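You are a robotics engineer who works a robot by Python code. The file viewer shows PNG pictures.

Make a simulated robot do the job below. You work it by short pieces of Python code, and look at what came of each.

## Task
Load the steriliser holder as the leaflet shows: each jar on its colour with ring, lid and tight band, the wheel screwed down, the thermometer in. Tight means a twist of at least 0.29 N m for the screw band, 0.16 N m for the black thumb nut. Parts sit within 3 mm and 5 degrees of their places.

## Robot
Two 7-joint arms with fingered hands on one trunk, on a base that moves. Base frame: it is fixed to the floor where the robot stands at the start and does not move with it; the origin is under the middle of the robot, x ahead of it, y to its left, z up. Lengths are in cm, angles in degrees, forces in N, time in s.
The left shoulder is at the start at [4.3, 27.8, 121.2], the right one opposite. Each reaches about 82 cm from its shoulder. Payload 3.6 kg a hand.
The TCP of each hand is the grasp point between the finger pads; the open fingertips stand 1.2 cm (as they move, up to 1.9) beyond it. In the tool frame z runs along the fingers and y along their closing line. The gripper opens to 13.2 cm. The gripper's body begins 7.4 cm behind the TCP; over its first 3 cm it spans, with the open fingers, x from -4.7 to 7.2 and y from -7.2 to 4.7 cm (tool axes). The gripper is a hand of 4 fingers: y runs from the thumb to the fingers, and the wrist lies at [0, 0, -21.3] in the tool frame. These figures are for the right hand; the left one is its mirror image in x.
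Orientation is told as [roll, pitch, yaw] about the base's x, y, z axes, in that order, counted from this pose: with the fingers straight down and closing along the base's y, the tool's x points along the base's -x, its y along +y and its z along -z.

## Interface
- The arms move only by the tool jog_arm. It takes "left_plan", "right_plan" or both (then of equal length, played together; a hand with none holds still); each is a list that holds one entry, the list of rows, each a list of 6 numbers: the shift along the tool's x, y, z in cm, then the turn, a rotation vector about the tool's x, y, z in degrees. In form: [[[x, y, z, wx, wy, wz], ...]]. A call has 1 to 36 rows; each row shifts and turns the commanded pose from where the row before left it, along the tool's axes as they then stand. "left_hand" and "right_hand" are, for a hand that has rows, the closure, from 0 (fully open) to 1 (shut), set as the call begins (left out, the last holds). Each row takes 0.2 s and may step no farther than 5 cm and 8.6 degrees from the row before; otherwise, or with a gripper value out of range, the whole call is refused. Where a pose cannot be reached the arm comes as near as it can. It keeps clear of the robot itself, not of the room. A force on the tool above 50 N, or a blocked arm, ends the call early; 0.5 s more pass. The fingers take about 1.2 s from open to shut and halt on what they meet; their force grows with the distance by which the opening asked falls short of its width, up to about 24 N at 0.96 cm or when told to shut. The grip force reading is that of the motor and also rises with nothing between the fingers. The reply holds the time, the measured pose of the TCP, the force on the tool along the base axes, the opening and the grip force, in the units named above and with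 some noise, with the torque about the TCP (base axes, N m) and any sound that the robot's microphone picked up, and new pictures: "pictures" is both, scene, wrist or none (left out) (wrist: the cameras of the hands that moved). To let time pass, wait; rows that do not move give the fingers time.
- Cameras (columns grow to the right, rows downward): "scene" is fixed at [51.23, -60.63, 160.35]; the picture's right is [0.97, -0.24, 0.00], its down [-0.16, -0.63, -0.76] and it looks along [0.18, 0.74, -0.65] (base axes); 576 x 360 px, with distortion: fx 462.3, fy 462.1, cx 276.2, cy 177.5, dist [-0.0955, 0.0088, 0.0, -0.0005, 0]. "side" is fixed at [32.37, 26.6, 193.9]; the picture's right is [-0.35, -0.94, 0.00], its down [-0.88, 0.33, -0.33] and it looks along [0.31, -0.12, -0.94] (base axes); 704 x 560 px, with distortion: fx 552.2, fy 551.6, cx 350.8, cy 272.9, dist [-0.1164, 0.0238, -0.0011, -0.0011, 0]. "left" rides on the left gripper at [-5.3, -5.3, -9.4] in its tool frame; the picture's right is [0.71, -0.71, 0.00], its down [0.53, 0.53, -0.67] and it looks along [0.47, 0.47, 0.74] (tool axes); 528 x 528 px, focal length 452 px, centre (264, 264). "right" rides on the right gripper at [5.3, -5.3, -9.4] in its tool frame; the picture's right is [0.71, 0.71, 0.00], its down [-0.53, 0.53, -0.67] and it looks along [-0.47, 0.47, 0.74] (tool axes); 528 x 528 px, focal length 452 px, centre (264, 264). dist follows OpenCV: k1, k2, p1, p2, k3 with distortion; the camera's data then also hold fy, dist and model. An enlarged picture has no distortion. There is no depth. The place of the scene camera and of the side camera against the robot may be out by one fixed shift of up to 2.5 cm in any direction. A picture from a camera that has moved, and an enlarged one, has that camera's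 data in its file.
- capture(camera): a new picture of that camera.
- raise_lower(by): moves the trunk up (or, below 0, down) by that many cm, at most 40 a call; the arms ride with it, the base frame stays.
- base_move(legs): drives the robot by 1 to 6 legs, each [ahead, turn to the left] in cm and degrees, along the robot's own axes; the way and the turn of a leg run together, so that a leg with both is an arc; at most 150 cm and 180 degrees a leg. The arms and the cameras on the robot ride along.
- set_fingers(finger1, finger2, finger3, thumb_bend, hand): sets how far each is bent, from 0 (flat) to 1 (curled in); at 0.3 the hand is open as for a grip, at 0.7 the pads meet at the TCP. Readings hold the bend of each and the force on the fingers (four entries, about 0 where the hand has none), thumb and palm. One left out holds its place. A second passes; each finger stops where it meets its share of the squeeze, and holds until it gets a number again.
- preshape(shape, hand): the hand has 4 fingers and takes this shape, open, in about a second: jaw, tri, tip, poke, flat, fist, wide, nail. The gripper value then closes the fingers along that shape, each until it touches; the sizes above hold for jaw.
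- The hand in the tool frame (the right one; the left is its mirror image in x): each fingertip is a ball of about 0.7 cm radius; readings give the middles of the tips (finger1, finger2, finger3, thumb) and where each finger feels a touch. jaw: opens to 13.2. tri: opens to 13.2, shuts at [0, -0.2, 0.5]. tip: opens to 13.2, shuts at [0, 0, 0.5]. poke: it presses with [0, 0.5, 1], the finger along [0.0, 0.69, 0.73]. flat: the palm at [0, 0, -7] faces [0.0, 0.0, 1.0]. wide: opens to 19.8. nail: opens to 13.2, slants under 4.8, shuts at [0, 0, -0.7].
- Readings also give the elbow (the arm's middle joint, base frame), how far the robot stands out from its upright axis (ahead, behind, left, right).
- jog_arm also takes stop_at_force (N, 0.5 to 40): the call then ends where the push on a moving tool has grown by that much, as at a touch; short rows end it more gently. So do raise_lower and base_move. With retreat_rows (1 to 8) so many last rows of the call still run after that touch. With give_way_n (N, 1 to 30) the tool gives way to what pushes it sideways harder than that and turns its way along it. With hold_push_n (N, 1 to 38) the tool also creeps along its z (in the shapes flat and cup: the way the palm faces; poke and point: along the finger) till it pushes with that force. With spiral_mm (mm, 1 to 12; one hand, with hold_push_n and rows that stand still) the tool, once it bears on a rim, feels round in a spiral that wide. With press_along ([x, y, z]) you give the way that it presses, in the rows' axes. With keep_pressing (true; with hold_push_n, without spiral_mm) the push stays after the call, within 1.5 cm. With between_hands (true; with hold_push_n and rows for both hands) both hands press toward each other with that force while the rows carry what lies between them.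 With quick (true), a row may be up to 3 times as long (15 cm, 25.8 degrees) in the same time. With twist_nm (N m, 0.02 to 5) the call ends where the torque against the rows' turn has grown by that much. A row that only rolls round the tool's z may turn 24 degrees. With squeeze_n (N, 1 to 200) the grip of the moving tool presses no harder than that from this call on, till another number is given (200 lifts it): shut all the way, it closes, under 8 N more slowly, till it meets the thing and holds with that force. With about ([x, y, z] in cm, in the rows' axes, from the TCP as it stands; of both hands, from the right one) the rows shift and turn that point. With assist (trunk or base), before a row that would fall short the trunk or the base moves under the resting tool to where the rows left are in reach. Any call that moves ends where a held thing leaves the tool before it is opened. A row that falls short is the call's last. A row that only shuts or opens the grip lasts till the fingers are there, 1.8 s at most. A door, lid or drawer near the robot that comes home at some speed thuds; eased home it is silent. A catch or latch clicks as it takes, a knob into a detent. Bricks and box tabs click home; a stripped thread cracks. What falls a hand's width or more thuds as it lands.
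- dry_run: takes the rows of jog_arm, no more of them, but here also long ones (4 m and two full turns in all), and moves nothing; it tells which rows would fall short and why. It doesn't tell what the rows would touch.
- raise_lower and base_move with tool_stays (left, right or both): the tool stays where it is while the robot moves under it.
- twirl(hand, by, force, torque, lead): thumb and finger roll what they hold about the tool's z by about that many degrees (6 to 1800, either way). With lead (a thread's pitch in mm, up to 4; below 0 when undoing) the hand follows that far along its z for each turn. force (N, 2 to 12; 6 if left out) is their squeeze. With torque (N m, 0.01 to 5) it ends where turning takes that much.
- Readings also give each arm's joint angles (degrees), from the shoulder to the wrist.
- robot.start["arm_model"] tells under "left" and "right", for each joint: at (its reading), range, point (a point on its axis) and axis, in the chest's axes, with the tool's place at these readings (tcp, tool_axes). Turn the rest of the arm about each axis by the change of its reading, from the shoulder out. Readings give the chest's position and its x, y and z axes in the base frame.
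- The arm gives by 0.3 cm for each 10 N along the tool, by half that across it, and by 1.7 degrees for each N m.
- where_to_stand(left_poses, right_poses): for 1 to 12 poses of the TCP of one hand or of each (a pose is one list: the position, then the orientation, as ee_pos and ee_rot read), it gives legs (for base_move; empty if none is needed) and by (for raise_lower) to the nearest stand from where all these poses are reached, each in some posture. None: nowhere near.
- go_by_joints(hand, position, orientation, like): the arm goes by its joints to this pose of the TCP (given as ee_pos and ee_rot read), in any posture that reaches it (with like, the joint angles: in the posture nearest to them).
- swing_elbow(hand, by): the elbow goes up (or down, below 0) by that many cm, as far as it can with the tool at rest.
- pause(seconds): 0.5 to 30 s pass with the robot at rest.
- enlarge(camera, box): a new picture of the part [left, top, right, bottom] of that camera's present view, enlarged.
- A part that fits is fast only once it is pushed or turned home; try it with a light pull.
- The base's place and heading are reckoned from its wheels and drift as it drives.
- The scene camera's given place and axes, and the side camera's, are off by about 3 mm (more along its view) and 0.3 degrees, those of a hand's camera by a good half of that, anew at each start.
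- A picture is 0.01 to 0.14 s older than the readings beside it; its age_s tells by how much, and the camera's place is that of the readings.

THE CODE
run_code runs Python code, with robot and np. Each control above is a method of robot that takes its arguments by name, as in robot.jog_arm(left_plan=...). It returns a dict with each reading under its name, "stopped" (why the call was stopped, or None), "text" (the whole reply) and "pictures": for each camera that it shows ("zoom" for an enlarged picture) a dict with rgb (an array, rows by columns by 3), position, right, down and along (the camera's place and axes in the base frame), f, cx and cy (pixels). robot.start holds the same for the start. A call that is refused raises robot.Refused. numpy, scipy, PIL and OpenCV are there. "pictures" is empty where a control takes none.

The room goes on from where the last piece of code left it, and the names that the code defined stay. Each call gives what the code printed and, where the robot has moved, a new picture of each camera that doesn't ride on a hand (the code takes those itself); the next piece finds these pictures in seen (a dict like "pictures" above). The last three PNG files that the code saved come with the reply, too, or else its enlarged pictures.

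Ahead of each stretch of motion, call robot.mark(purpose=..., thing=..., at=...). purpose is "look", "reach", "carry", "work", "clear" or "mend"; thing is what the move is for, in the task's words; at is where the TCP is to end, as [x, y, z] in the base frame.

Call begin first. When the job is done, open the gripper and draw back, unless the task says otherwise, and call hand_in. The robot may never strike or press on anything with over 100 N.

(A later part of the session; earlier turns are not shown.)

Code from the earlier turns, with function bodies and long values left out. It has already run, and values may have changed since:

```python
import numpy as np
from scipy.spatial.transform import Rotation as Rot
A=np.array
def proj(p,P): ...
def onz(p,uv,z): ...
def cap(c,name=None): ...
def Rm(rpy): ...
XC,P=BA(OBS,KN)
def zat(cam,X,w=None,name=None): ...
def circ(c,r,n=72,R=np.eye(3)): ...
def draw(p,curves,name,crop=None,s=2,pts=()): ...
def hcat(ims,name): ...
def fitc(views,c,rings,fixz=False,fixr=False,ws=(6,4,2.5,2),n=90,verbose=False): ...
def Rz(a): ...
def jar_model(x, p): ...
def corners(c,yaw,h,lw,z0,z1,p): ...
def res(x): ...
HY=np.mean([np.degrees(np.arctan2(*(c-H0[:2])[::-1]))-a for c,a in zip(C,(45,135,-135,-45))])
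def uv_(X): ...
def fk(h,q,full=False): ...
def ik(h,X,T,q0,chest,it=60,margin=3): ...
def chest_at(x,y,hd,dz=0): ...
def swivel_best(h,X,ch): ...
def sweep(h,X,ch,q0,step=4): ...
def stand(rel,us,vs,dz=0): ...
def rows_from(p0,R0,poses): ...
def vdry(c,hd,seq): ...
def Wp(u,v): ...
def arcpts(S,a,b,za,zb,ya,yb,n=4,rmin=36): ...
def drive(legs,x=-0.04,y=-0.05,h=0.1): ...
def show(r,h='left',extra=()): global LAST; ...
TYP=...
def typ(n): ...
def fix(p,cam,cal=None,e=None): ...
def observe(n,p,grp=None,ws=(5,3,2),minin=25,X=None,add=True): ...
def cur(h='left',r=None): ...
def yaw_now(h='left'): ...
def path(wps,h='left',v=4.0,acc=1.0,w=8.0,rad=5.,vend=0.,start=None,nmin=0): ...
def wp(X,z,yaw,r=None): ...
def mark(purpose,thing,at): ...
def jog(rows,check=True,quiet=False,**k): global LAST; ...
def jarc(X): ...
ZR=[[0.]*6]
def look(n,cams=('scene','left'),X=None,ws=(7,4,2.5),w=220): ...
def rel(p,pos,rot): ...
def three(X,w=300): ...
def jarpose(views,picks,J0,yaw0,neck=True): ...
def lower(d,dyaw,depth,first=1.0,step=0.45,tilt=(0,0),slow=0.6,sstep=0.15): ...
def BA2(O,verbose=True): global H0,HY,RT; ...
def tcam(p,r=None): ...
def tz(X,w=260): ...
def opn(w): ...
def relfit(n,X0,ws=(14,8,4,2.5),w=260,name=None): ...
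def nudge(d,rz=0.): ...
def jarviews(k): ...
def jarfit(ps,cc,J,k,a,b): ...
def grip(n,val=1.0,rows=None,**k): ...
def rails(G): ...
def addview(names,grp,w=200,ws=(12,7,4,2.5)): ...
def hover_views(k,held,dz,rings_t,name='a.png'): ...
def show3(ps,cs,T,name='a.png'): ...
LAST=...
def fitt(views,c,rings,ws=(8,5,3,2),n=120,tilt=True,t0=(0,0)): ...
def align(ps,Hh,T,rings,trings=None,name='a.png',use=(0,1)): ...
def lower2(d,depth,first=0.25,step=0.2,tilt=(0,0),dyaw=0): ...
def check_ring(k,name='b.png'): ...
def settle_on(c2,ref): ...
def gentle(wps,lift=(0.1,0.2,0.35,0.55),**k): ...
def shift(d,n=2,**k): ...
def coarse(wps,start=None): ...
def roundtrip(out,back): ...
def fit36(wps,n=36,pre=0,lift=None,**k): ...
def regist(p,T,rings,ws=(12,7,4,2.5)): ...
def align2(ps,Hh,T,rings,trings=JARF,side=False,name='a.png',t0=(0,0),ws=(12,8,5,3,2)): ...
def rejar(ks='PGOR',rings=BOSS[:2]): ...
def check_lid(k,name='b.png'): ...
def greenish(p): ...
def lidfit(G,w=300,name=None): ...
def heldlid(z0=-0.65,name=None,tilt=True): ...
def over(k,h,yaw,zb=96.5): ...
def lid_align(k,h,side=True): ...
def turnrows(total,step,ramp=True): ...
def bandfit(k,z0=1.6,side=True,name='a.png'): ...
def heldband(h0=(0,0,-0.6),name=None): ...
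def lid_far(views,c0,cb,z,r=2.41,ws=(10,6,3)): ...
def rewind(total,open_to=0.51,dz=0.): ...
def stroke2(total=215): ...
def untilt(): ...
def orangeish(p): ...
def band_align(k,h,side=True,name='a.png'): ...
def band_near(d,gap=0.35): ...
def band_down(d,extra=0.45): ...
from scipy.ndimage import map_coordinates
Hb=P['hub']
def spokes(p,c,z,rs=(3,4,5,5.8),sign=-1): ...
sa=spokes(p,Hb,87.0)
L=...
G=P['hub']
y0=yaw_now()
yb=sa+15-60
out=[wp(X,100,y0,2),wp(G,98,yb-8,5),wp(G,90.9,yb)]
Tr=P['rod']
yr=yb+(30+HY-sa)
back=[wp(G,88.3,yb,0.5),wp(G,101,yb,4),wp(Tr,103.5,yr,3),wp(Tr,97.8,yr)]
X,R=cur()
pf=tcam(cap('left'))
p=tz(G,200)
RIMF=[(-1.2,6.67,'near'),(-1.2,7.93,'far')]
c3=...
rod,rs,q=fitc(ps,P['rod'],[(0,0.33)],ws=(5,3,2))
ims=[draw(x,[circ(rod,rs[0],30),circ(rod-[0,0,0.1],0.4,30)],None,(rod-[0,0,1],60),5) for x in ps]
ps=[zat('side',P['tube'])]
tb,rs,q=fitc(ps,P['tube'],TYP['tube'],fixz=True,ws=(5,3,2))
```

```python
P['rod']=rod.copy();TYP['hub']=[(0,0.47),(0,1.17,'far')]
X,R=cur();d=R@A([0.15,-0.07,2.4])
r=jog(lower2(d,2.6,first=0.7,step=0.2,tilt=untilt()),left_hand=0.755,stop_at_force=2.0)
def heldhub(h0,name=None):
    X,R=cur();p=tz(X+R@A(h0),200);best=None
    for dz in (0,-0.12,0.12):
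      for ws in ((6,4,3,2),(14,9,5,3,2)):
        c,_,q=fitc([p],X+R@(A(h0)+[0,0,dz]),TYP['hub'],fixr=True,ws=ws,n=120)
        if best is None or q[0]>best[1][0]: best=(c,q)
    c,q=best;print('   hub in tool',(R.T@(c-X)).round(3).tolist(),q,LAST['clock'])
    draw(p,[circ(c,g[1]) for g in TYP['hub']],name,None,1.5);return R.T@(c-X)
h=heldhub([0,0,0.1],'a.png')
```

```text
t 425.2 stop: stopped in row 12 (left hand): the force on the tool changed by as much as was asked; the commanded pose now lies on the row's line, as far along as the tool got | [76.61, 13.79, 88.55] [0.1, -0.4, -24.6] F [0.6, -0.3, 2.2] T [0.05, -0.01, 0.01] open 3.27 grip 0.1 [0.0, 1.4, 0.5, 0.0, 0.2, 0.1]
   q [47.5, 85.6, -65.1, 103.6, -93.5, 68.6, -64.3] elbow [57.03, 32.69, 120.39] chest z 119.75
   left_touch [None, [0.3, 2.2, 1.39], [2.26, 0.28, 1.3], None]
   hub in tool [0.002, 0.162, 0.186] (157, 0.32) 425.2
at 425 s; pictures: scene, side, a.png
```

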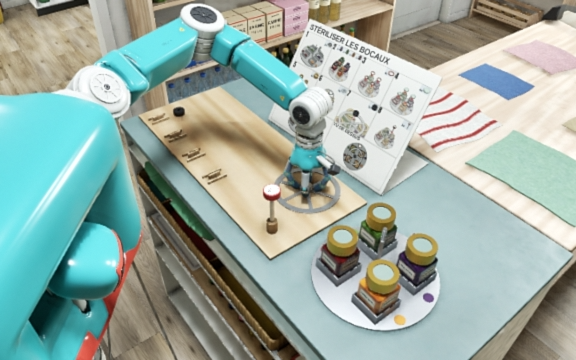

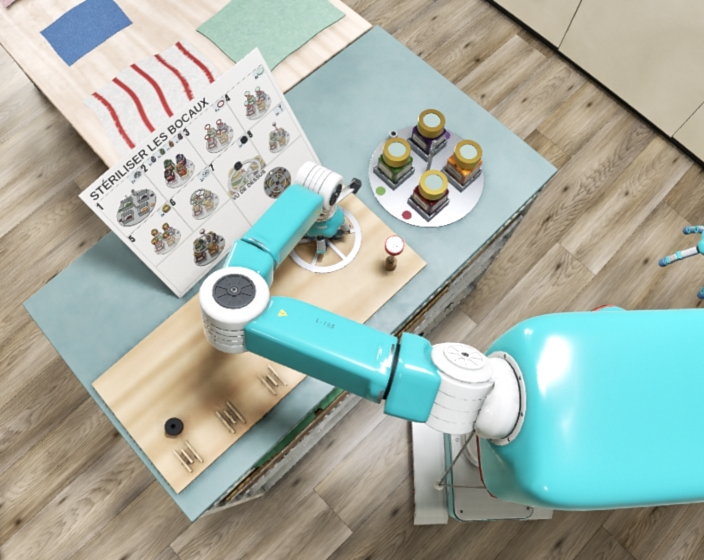

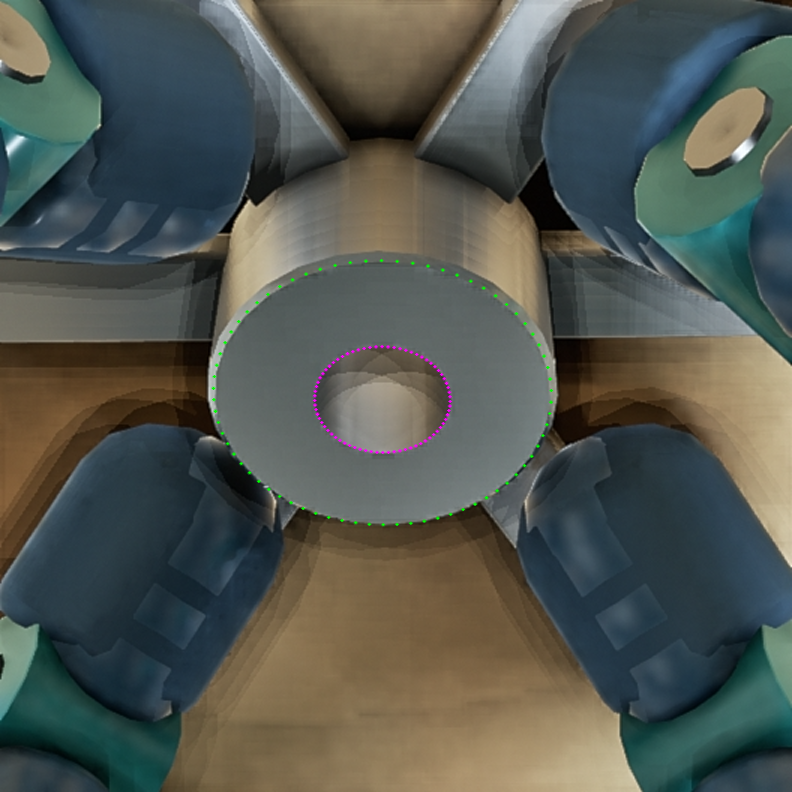

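```python
r=grip(14,rows=[[0,0.14,0,0,0,0]]+ZR*2,hold_push_n=3)
h=heldhub([0,0,0.1],'a.png')
```

```text
t 426.3 stop: None | [76.66, 13.88, 88.42] [0.0, -0.4, -24.6] F [0.4, -1.0, 2.1] T [0.0, -0.01, -0.03] open 2.03 grip 13.8 [9.0, 11.8, 8.0, 0.0, 10.8, 0.1]
   q [47.4, 85.6, -65.1, 103.4, -93.3, 68.5, -64.7] elbow [57.03, 32.69, 120.39] chest z 119.75
   left_mean force [-0.55, -0.34, 3.34]
   left_touch [[-1.23, -0.01, 0.52], [0.04, 1.34, 0.61], [1.14, -0.08, 0.35], [0.05, -1.19, 0.61]]
   right_mean force [-0.25, 0.1, 0.26]
   tips [[-1.62, -0.02, 0.45], [0.04, 1.6, 0.51], [1.57, 0.02, 0.42], [0.02, -1.6, 0.46]] centre [-0.03  0.  ]
   hub in tool [0.036, 0.058, 0.212] (170, 0.3) 426.3
at 426 s; pictures: scene, side, a.png
```

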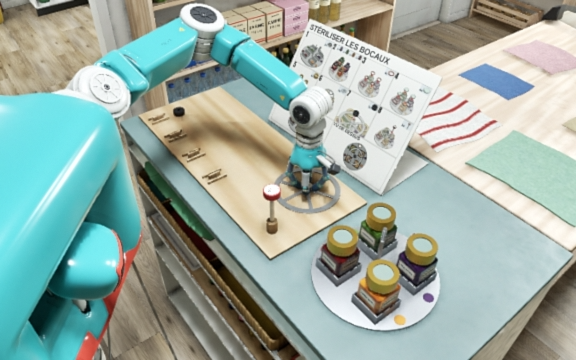

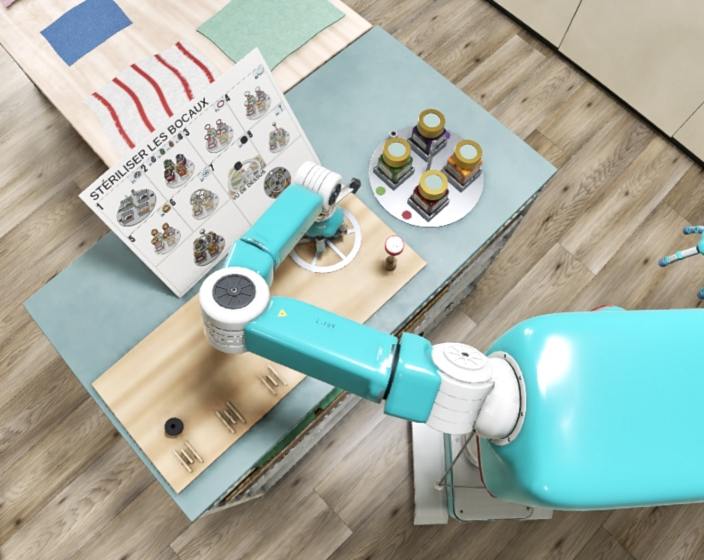

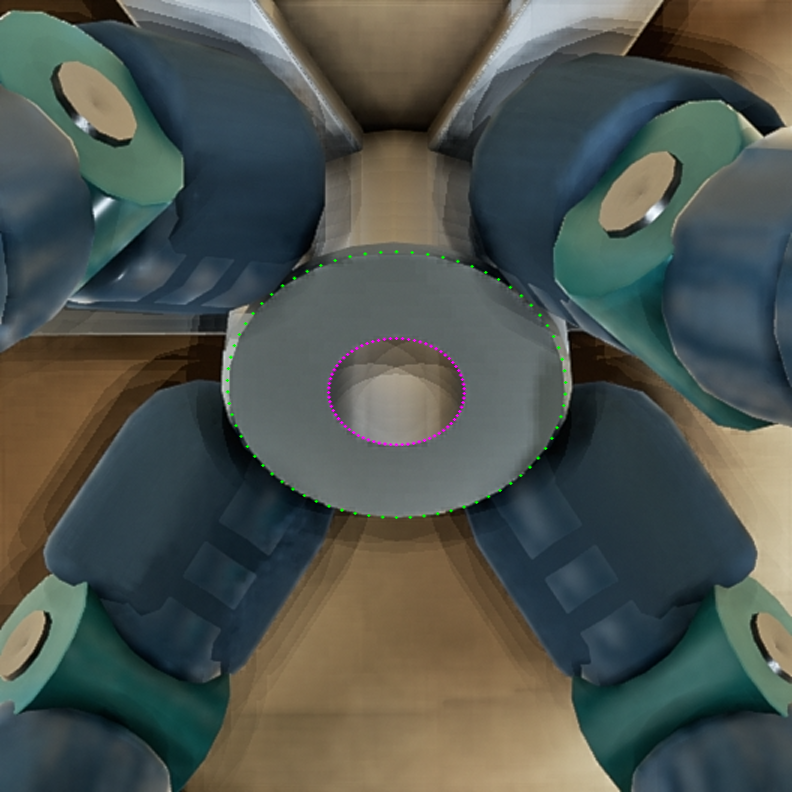

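```python
T=P['rod']
mark('carry','wheel',[T[0],T[1],97.9])
r=jog([[0,0,-z,0,0,0] for z in (0.1,0.2,0.35,0.45)]+ZR*2,check=False)
h1=heldhub(h,'b.png')
def wheelfit(c0,name='a.png',side=True,hand=True):
    ps=[zat('side',c0,w=117),zat('scene',c0,w=120)];pf=tcam(cap('left'))
    RF=[(-1.2,6.67,'near'),(-1.2,7.92,'far')]
    c,t,q=fitt(ps if side else ps[1:],c0,RF,ws=(10,6,4,2.5),n=240);print('   wheel (fixed cams)',c,'tilt',t,q)
    Rt=Rot.from_rotvec(np.radians([*t,0])).as_matrix()
    cs=[circ(c+Rt@[0,0,g[0]],g[1],120,R=Rt) for g in RF]+[circ(c,1.17,30)]
    hcat([draw(ps[0],cs,None,None,1.0),draw(ps[1],cs,None,None,560/360)],name);return c,t
X,R=cur();c,t=wheelfit(X+R@h1)
```

```text
t 427.7 stop: None | [76.68, 13.86, 89.5] [-0.1, -0.3, -24.5] F [-0.2, 0.0, -0.1] T [0.0, 0.02, 0.01] open 2.04 grip 14.1 [10.8, 12.2, 11.1, 0.1, 12.3, 0.0]
   q [48.1, 86.4, -64.5, 104.0, -92.4, 69.6, -64.7] elbow [56.54, 33.03, 120.67] chest z 119.75
   left_mean force [-0.27, -0.13, -0.94]
   left_touch [[-1.21, 0.15, 0.58], [0.15, 1.16, 0.47], [1.18, -0.08, 0.41], [-0.12, -1.23, 0.48]]
   right_mean force [-0.1, 0.25, -0.7]
   hub in tool [0.034, 0.063, 0.122] (146, 0.29) 427.7
   wheel (fixed cams) [76.68 13.84 89.31] tilt [0.16 0.36] (313, 0.25)
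at 428 s; pictures: scene, side, b.png, a.png
```

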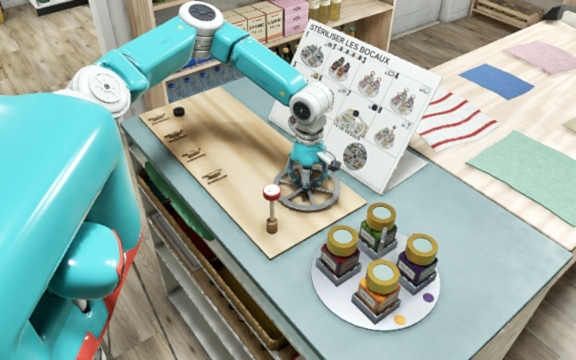

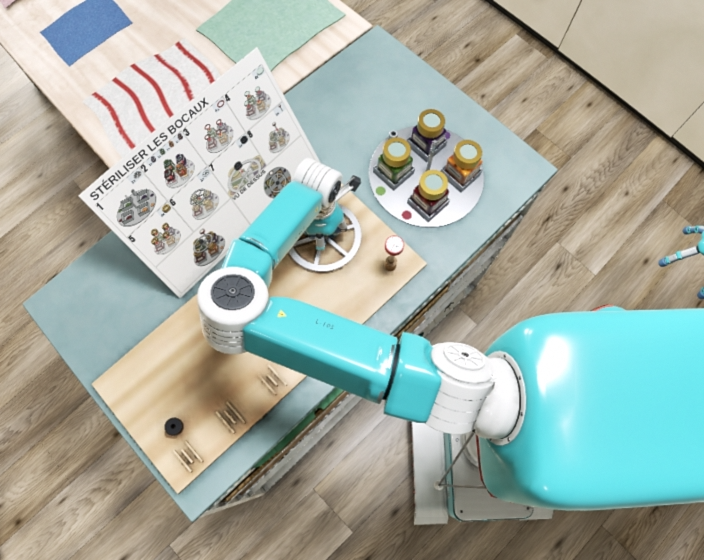

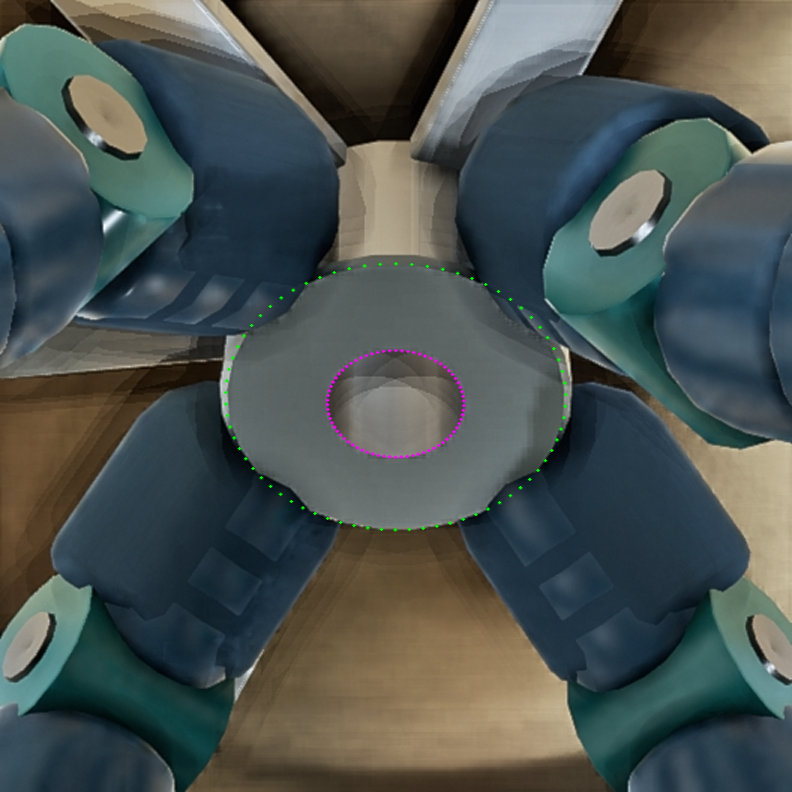

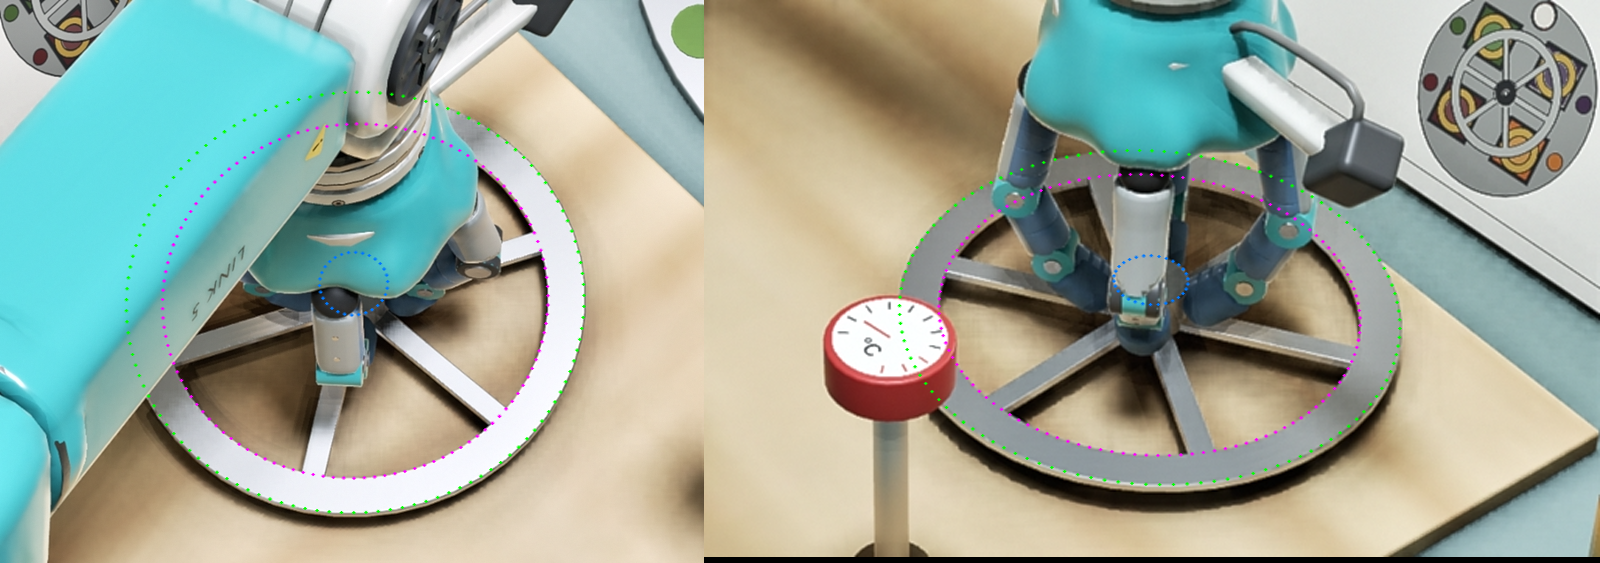

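```python
def spokes_hand(hh):
    X,R=cur();pf=tcam(cap('left'));c=X+R@hh
    g=pf['rgb'].astype(float);g=g[...,2]-g[...,0];out=[]
    cam=np.degrees(np.arctan2(*(A(pf['position'])-c)[1::-1]))
    a=np.radians(np.arange(cam-60,cam+60,0.25));v=0
    for r_ in (2.6,3,3.5,4,4.5):
        uv=proj(pf,np.stack([c[0]+r_*np.cos(a),c[1]+r_*np.sin(a),0*a+c[2]-1.25],1));v=v+map_coordinates(g,[uv[:,1],uv[:,0]],order=1,mode='nearest')
    return np.degrees(np.angle(((v-v.mean())*np.exp(6j*a)).sum()))/6%60
s1=spokes_hand(h1);print(s1,spokes(zat('scene',c,w=120),c,c[2]-1.25,rs=(5,5.5,6)))
X,R=cur();yr=yaw_now()+(30+HY-s1);print(yr)
T=P['rod']-Rm([0,0,yr])@[h1[0],h1[1],0]
wps=[wp(X,102.9,yaw_now()+3,5),wp(T,103.3,yr,2),wp(T,102.3,yr)]
r=jog(fit36(wps,lift=(),v=3.0,acc=0.45),squeeze_n=11)
h=heldhub(h1,'b.png')
X,R=cur();c,t=wheelfit(X+R@h);print('to rod',P['rod']-c,'by TCP',P['rod']-X-R@h)
```

```text
28.602062150582697 25.78538420371829
-1.2407213633627237
rows 22 v 3.0 acc 0.45
t 432.7 stop: None | [82.71, -12.89, 102.03] [0.1, -0.2, -1.4] F [-0.1, -1.0, -0.5] T [0.0, 0.0, -0.01] open 2.0 grip 10.9 [8.8, 9.0, 8.3, 0.0, 9.6, 0.1]
   q [79.0, 47.2, -63.8, 76.6, -92.8, 95.0, -26.2] elbow [67.74, 11.81, 121.09] chest z 119.97
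   left_touch [[-1.29, 0.07, 0.5], [0.09, 1.21, 0.41], [1.26, -0.1, 0.39], [-0.12, -1.18, 0.58]]
   hub in tool [0.046, 0.063, 0.147] (147, 0.32) 432.7
   wheel (fixed cams) [ 82.69 -13.   101.91] tilt [0.52 0.07] (313, 0.26)
to rod [-0.01  0.19 -2.44] by TCP [ 0.02  0.01 -2.41]
at 433 s; pictures: scene, side, b.png, a.png
```

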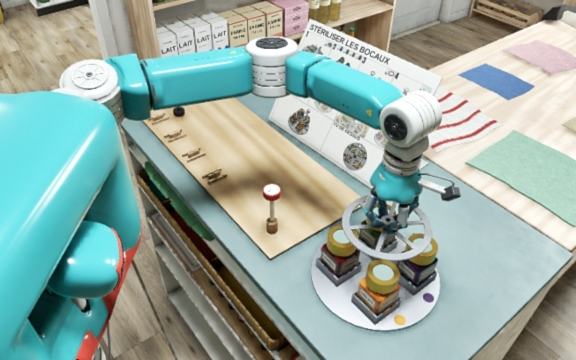

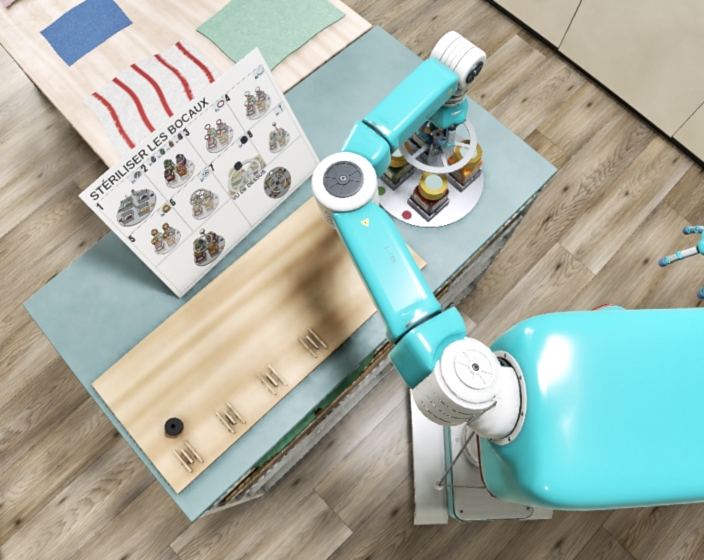

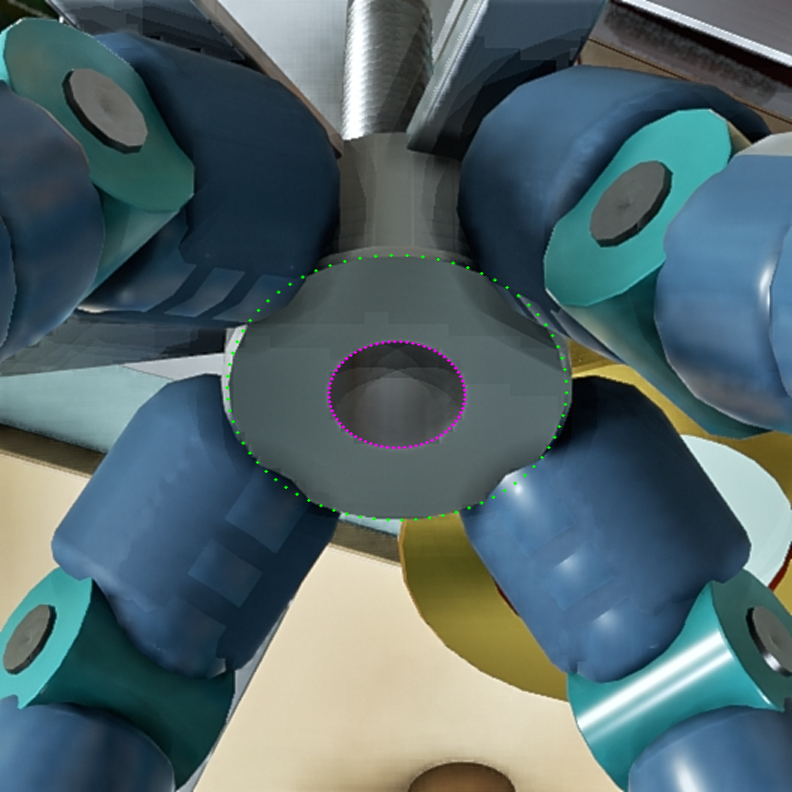

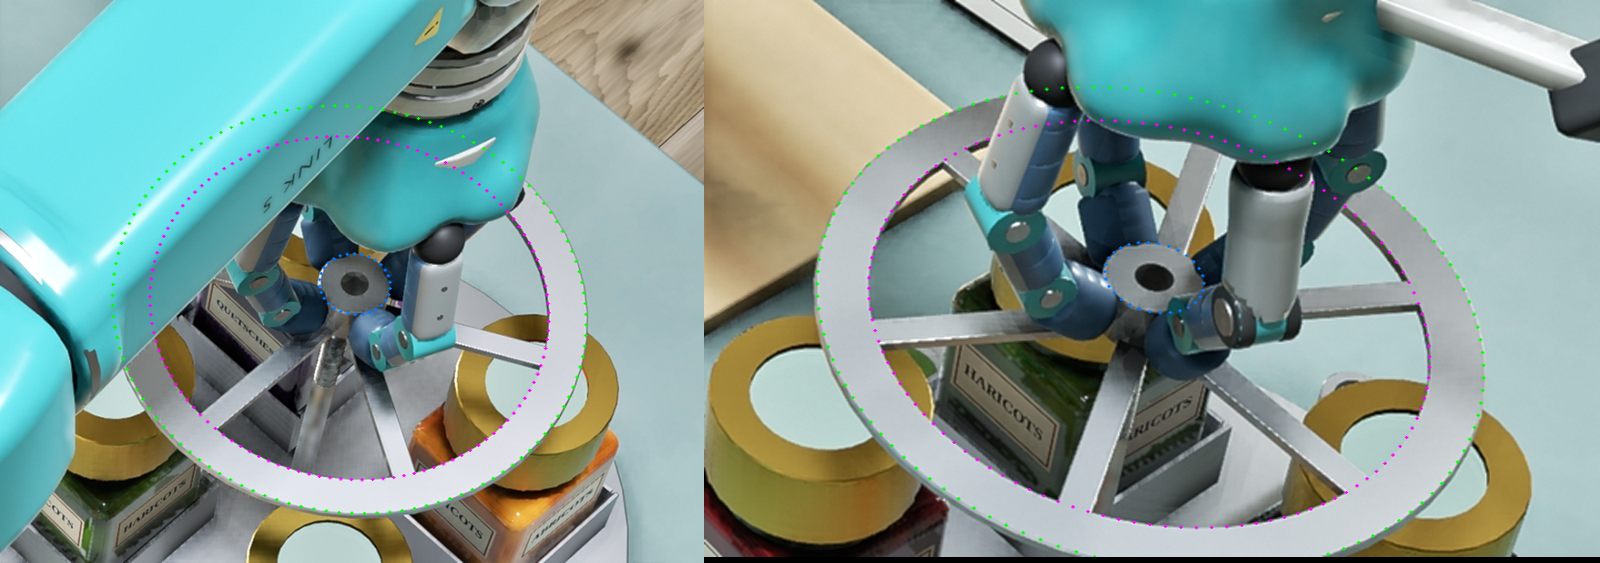

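```python
def hubfit(c0,rings=None,name='a.png',rad=1.17):
    rings=rings or TYP['hub']
    ps=[zat('side',c0),zat('scene',c0)]
    c,_,q=fitc(ps,c0,rings,fixr=True,ws=(8,5,3,2),n=120);print('   top centre',c,q,'-> to rod',P['rod']-c)
    X,R=cur();p=tz(P['rod']-[0,0,1.0],220);hc=dict(p);hc['position']=p['position']+c-(X+R@h)
    rodl=[circ(P['rod']-[0,0,z],0.4,24) for z in (0.1,1.0,2.0,2.9)]
    cs=[circ(c,rings[0][1],30),circ(c,rings[1][1],60)]+rodl
    hcat([draw(ps[0],cs,None,(c-[0,0,1.5],110),3),draw(ps[1],cs,None,(c-[0,0,1.5],128),2.58),draw(hc,cs,None,None,1.25)],name)
    return c
c1=hubfit(c)
print(spokes(zat('scene',c1,w=120),c1,c1[2]-1.25,rs=(4,5,5.5,6)),spokes_hand(h),30+HY)
```

```text
top centre [ 82.71 -13.   101.89] (321, 0.27) -> to rod [-0.03  0.19 -2.42]
35.50659879010516 47.87440325158667 51.86134078721997
at 433 s; pictures: a.png
```

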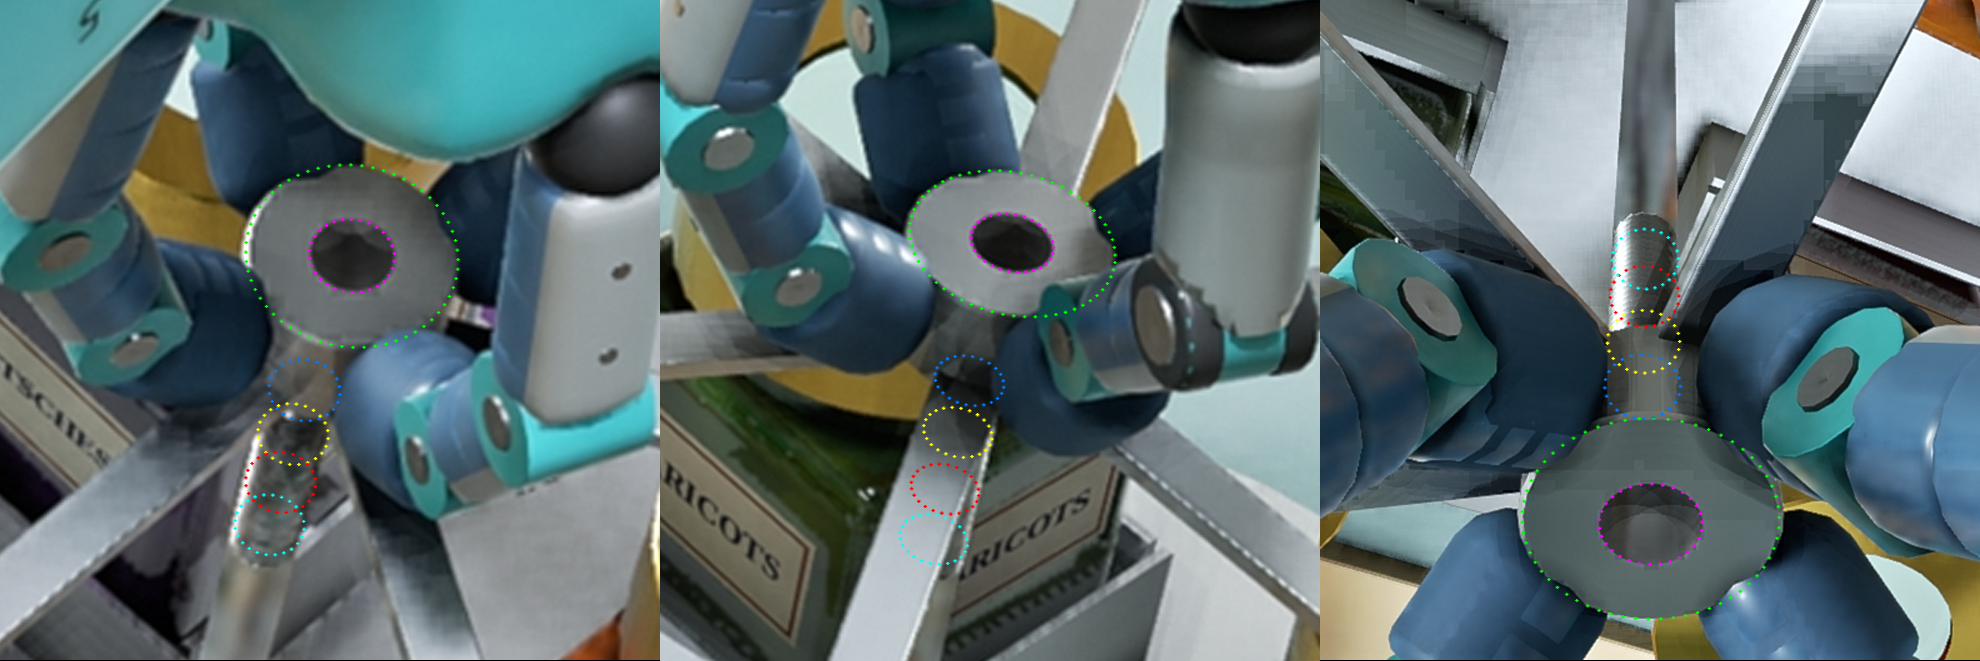

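```python
X,R=cur();pz=zat('scene',X+R@h,w=120)
an=[]
for u,v in [(877,333),(1076,510),(1358,485),(1418,297),(950,162)]:
    Q=onz(pz,((u-704)*360/560,v*360/560),c1[2]-1.2);Q=np.ravel(Q);an.append(np.degrees(np.arctan2(Q[1]-c1[1],Q[0]-c1[0]))%60)
print(an);dy=30+HY-np.mean(an);print(dy);assert abs(dy)<6
d=P['rod']-c1;f=-d[2]-1.47-0.22
R1=Rz(dy)@R
poses=[(X+[d[0]*.6,d[1]*.6,-f*0.25],Rz(dy*.5)@R),(X+[d[0],d[1]*.9,-f*0.6],R1),(X+[d[0],d[1]*.9,-f*0.87],R1),(X+[d[0],d[1]*.9,-f],R1)]
r=jog(rows_from(X,R,poses),check=False)
c1=hubfit(c1+[d[0],d[1],-f])
```

```text
[np.float64(51.60364204993735), np.float64(51.78330808252446), np.float64(50.90955618659973), np.float64(49.59949429933356), np.float64(53.3254016907062)]
0.41706032539971716
t 434.0 stop: None | [82.63, -12.73, 101.31] [0.2, -0.4, -0.9] F [-0.1, 0.8, -0.6] T [-0.02, 0.0, -0.04] open 2.0 grip 10.9 [8.8, 9.0, 8.3, 0.0, 9.6, 0.0]
   q [78.2, 47.5, -64.0, 77.1, -93.2, 94.3, -25.7] elbow [68.11, 11.8, 121.05] chest z 119.97
   left_touch [[-1.25, 0.07, 0.51], [0.0, 1.21, 0.46], [1.23, -0.13, 0.33], [-0.06, -1.22, 0.48]]
   top centre [ 82.66 -12.75 101.2 ] (307, 0.27) -> to rod [ 0.03 -0.06 -1.73]
at 434 s; pictures: scene, side, a.png
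```

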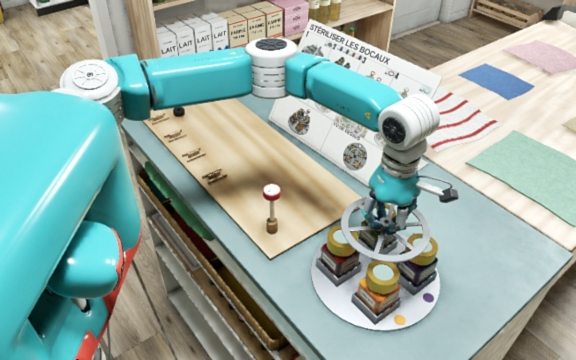

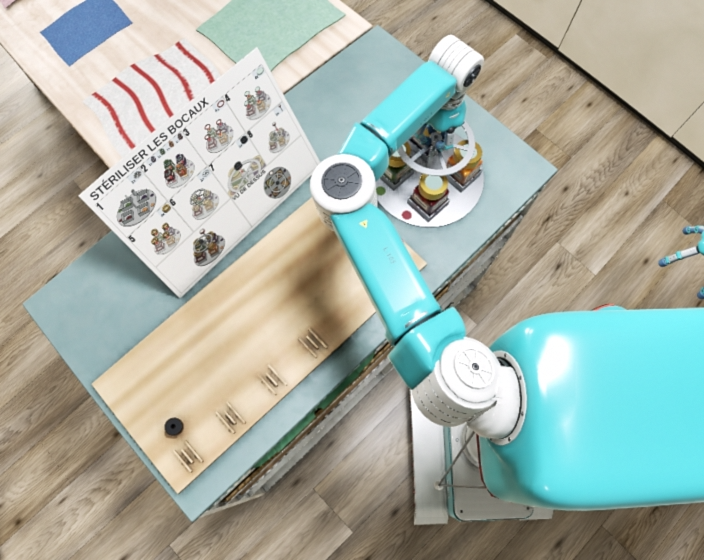

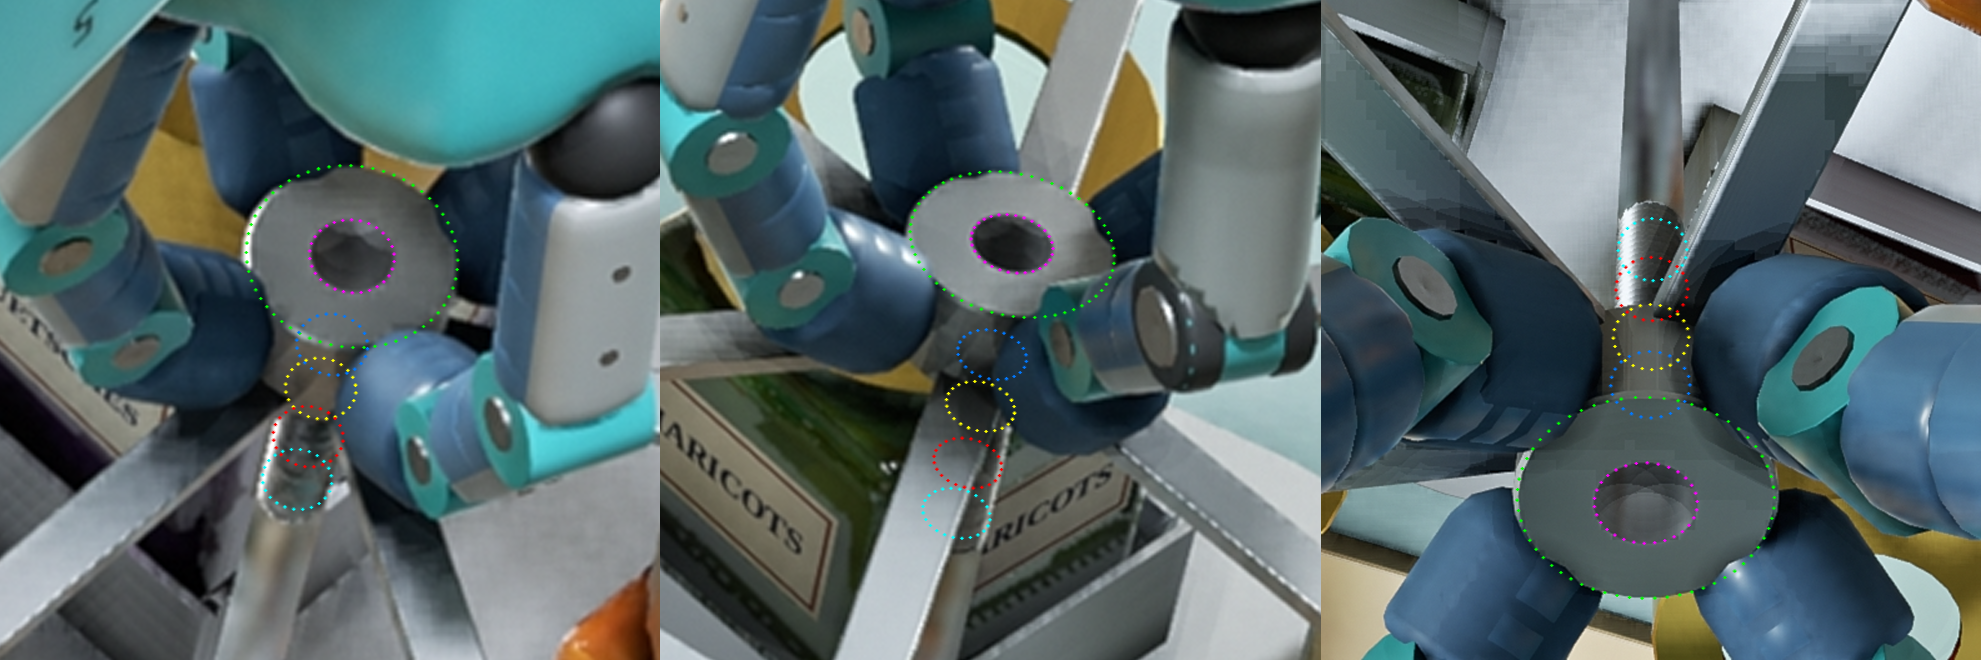

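```python
X,R=cur();d=A([0.04,-0.06])
zs=[0.06,0.18,0.32,0.48,0.68,0.95,1.3,1.7,2.1,2.5,2.85,3.1,3.3,3.45,3.6,3.75,3.9]
r=jog(rows_from(X,R,[(X+[d[0],d[1],-z],R) for z in zs]),stop_at_force=3)
X1,R=cur();c1=hubfit(c1+X1-X)
c,t=wheelfit(c1,'b.png')
```

```text
t 438.0 stop: stopped in row 17 (left hand): the force on the tool changed by as much as was asked; the commanded pose now lies on the row's line, as far along as the tool got | [82.85, -12.84, 97.91] [0.1, -0.4, -0.9] F [-0.6, 0.3, 0.6] T [-0.05, 0.0, 0.02] open 2.0 grip 11.1 [8.8, 8.8, 8.6, 0.0, 10.8, 0.0]
   q [75.3, 46.3, -65.3, 76.6, -95.2, 91.0, -26.0] elbow [67.68, 11.93, 119.23] chest z 119.97
   left_touch [[-1.21, 0.19, 0.52], [0.13, 1.22, 0.45], [1.23, -0.17, 0.44], [-0.08, -1.21, 0.6]]
   top centre [ 82.75 -12.78  97.69] (185, 0.57) -> to rod [-0.07 -0.04  1.78]
   wheel (fixed cams) [ 82.71 -12.8   97.75] tilt [0.13 0.08] (283, 0.25)
at 438 s; pictures: scene, side, a.png, b.png
```

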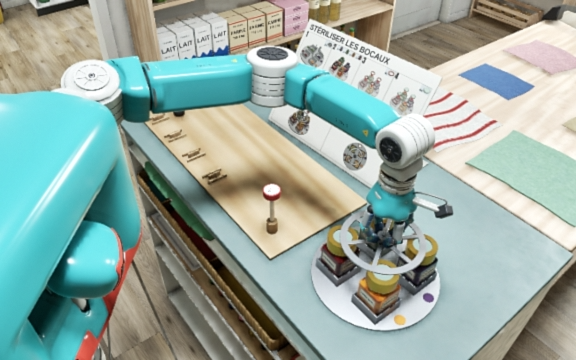

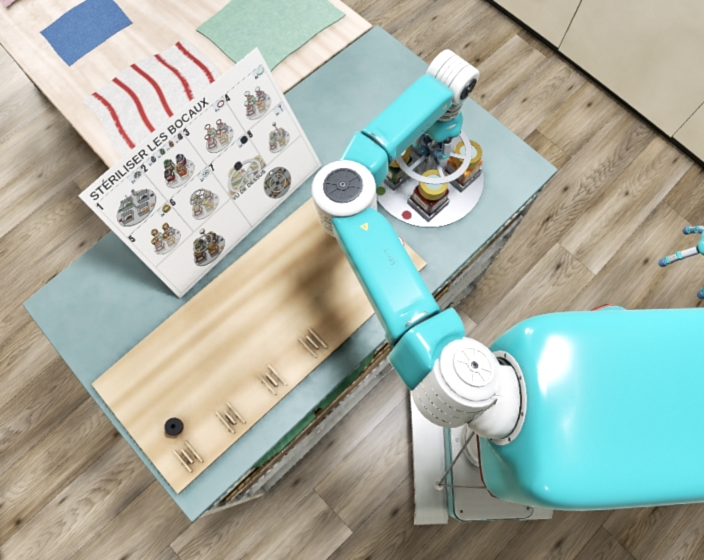

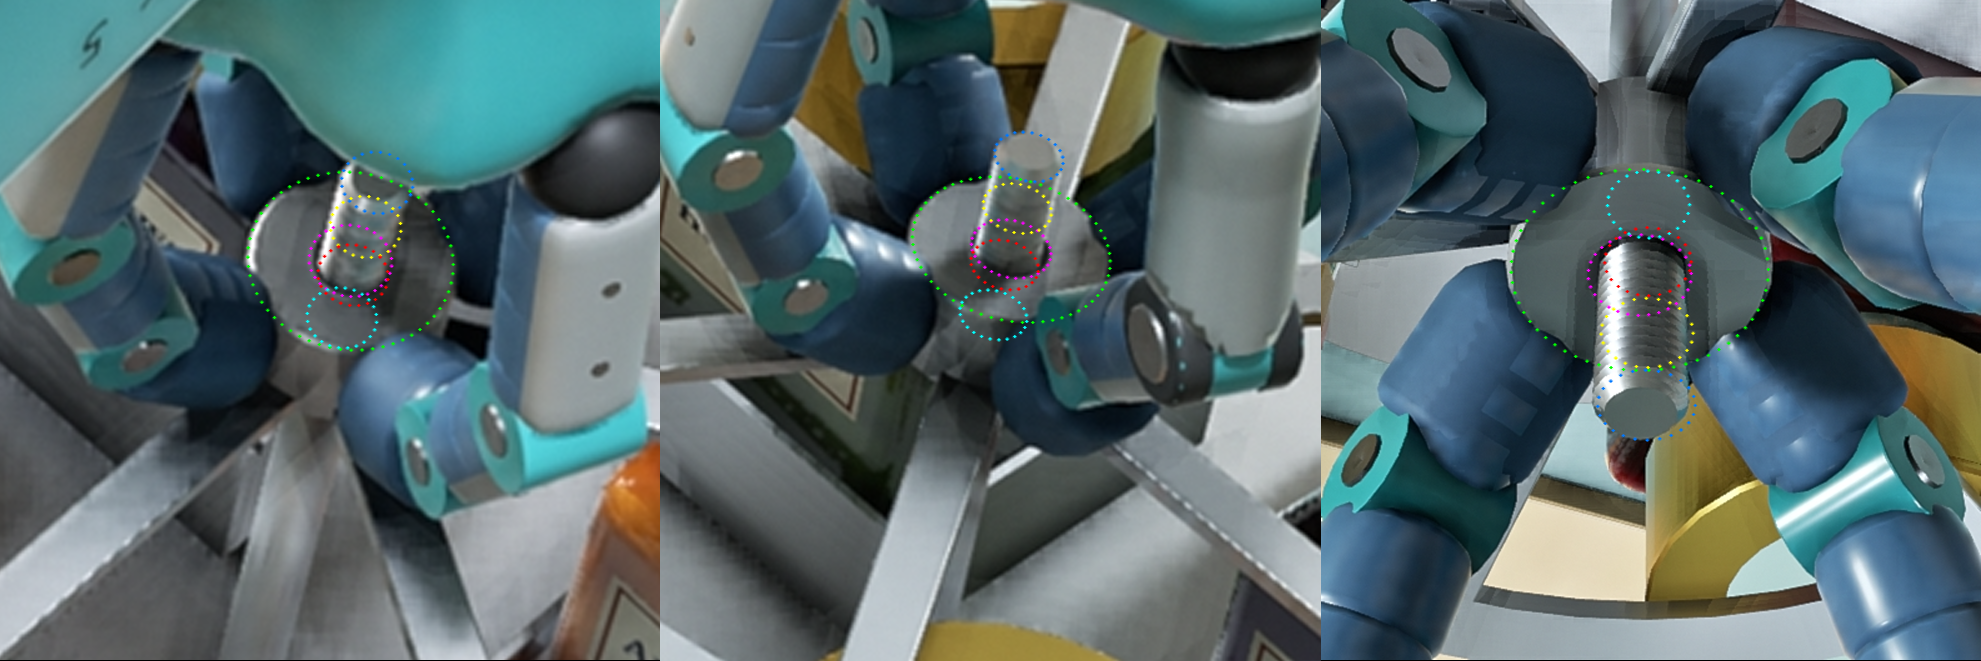

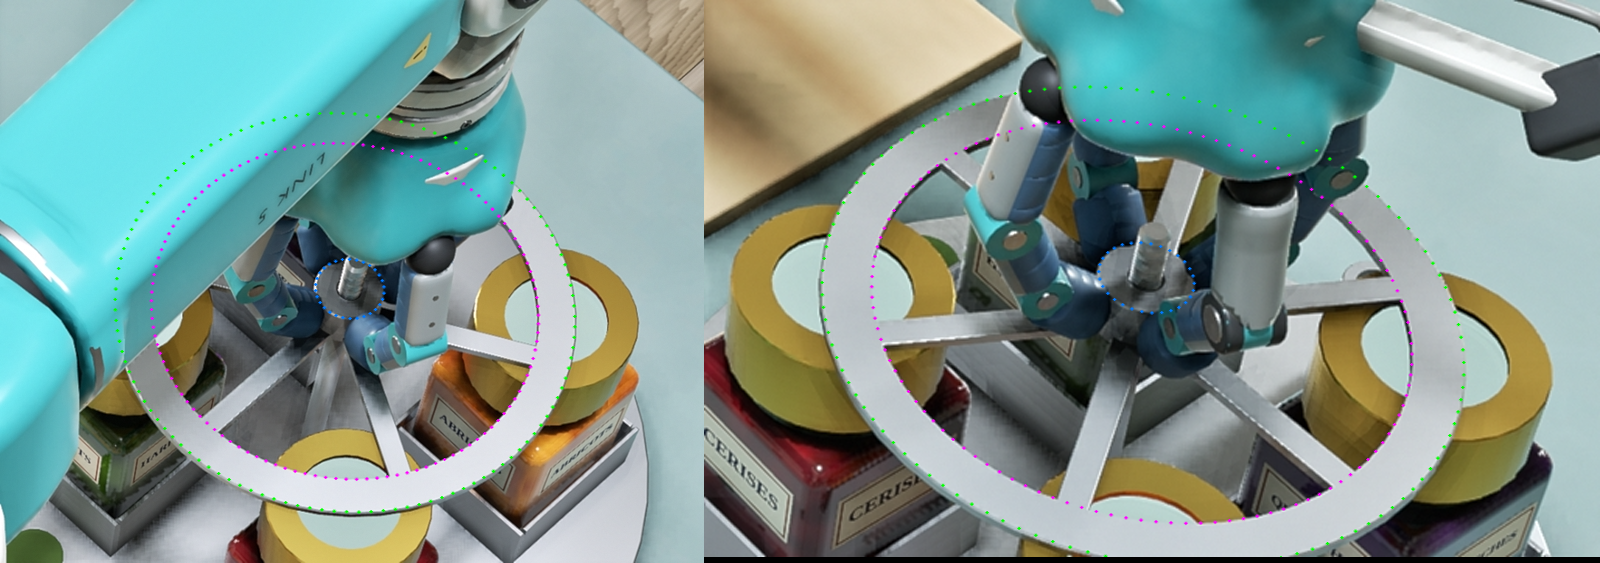

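```python
X,R=cur();G=A([50.3,53.67,88.76]);y0=yaw_now();yb=162
out=[wp(X,103,y0,3),wp(Wp(73,-18),103.5,50,10),wp(Wp(71,14),101,125,10),wp(G,96,yb-5,3),wp(G,91.5,yb)]
Tr=P['rod']
back=[wp(G,88.4,yb,0.5),wp(G,96,yb,3),wp(Wp(71,14),101,yb+5,10),wp(Wp(73,-18),104,178,10),wp(Tr,104,186,2),wp(Tr,99.2,186)]
assert roundtrip(out,back)
mark('clear','wheel',[X[0],X[1],103])
r=jog([[0,0,-0.06,0,0,0],[0,0,-0.3,0,0,0],[0,0,-1.0,0,0,0]],check=False,left_hand=0.665)
mark('reach','black thumb nut',[G[0],G[1],88.4])
X,R=cur();out[0]=wp(X,103.3,yaw_now(),2.5)
r=jog(fit36(out,lift=(),v=4.0,acc=0.8))
c,c2,p,im=relfit('nut',G,w=220,name='b.png')
c,t=wheelfit(A([82.68,-12.81,97.75]))
```

```text
8 8 every row is in reach
t 439.9 stop: None | [82.87, -12.74, 99.21] [0.1, -0.4, -0.9] F [0.0, -0.9, 0.7] T [-0.01, 0.02, -0.01] open 4.51 grip 0.1 [0.0, 0.0, 0.0, 0.1, 0.0, 0.1]
   q [76.5, 46.7, -64.8, 76.6, -94.4, 92.3, -26.0] elbow [67.69, 12.06, 119.59] chest z 119.97
rows 29 v 4.0 acc 0.8
t 446.1 stop: None | [50.02, 53.51, 91.76] [0.0, -0.1, 162.3] F [-1.1, 0.7, 0.9] T [-0.02, -0.02, -0.01] open 4.51 grip 0.0 [0.0, 0.0, 0.0, 0.0, 0.1, 0.0]
   q [53.3, 129.7, -126.0, 88.3, -35.0, 39.2, 24.0] elbow [37.91, 36.99, 134.28] chest z 119.9
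   nut in tool: z given [ 0.5  -0.35  3.  ] (68, 0.69)  z free [ 0.52 -0.32  3.05] (76, 0.6)  world [50.59 53.69 88.76]
   wheel (fixed cams) [ 82.76 -12.82  97.75] tilt [ 0.09 -0.07] (387, 0.25)
at 446 s; pictures: scene, side, b.png, a.png
```

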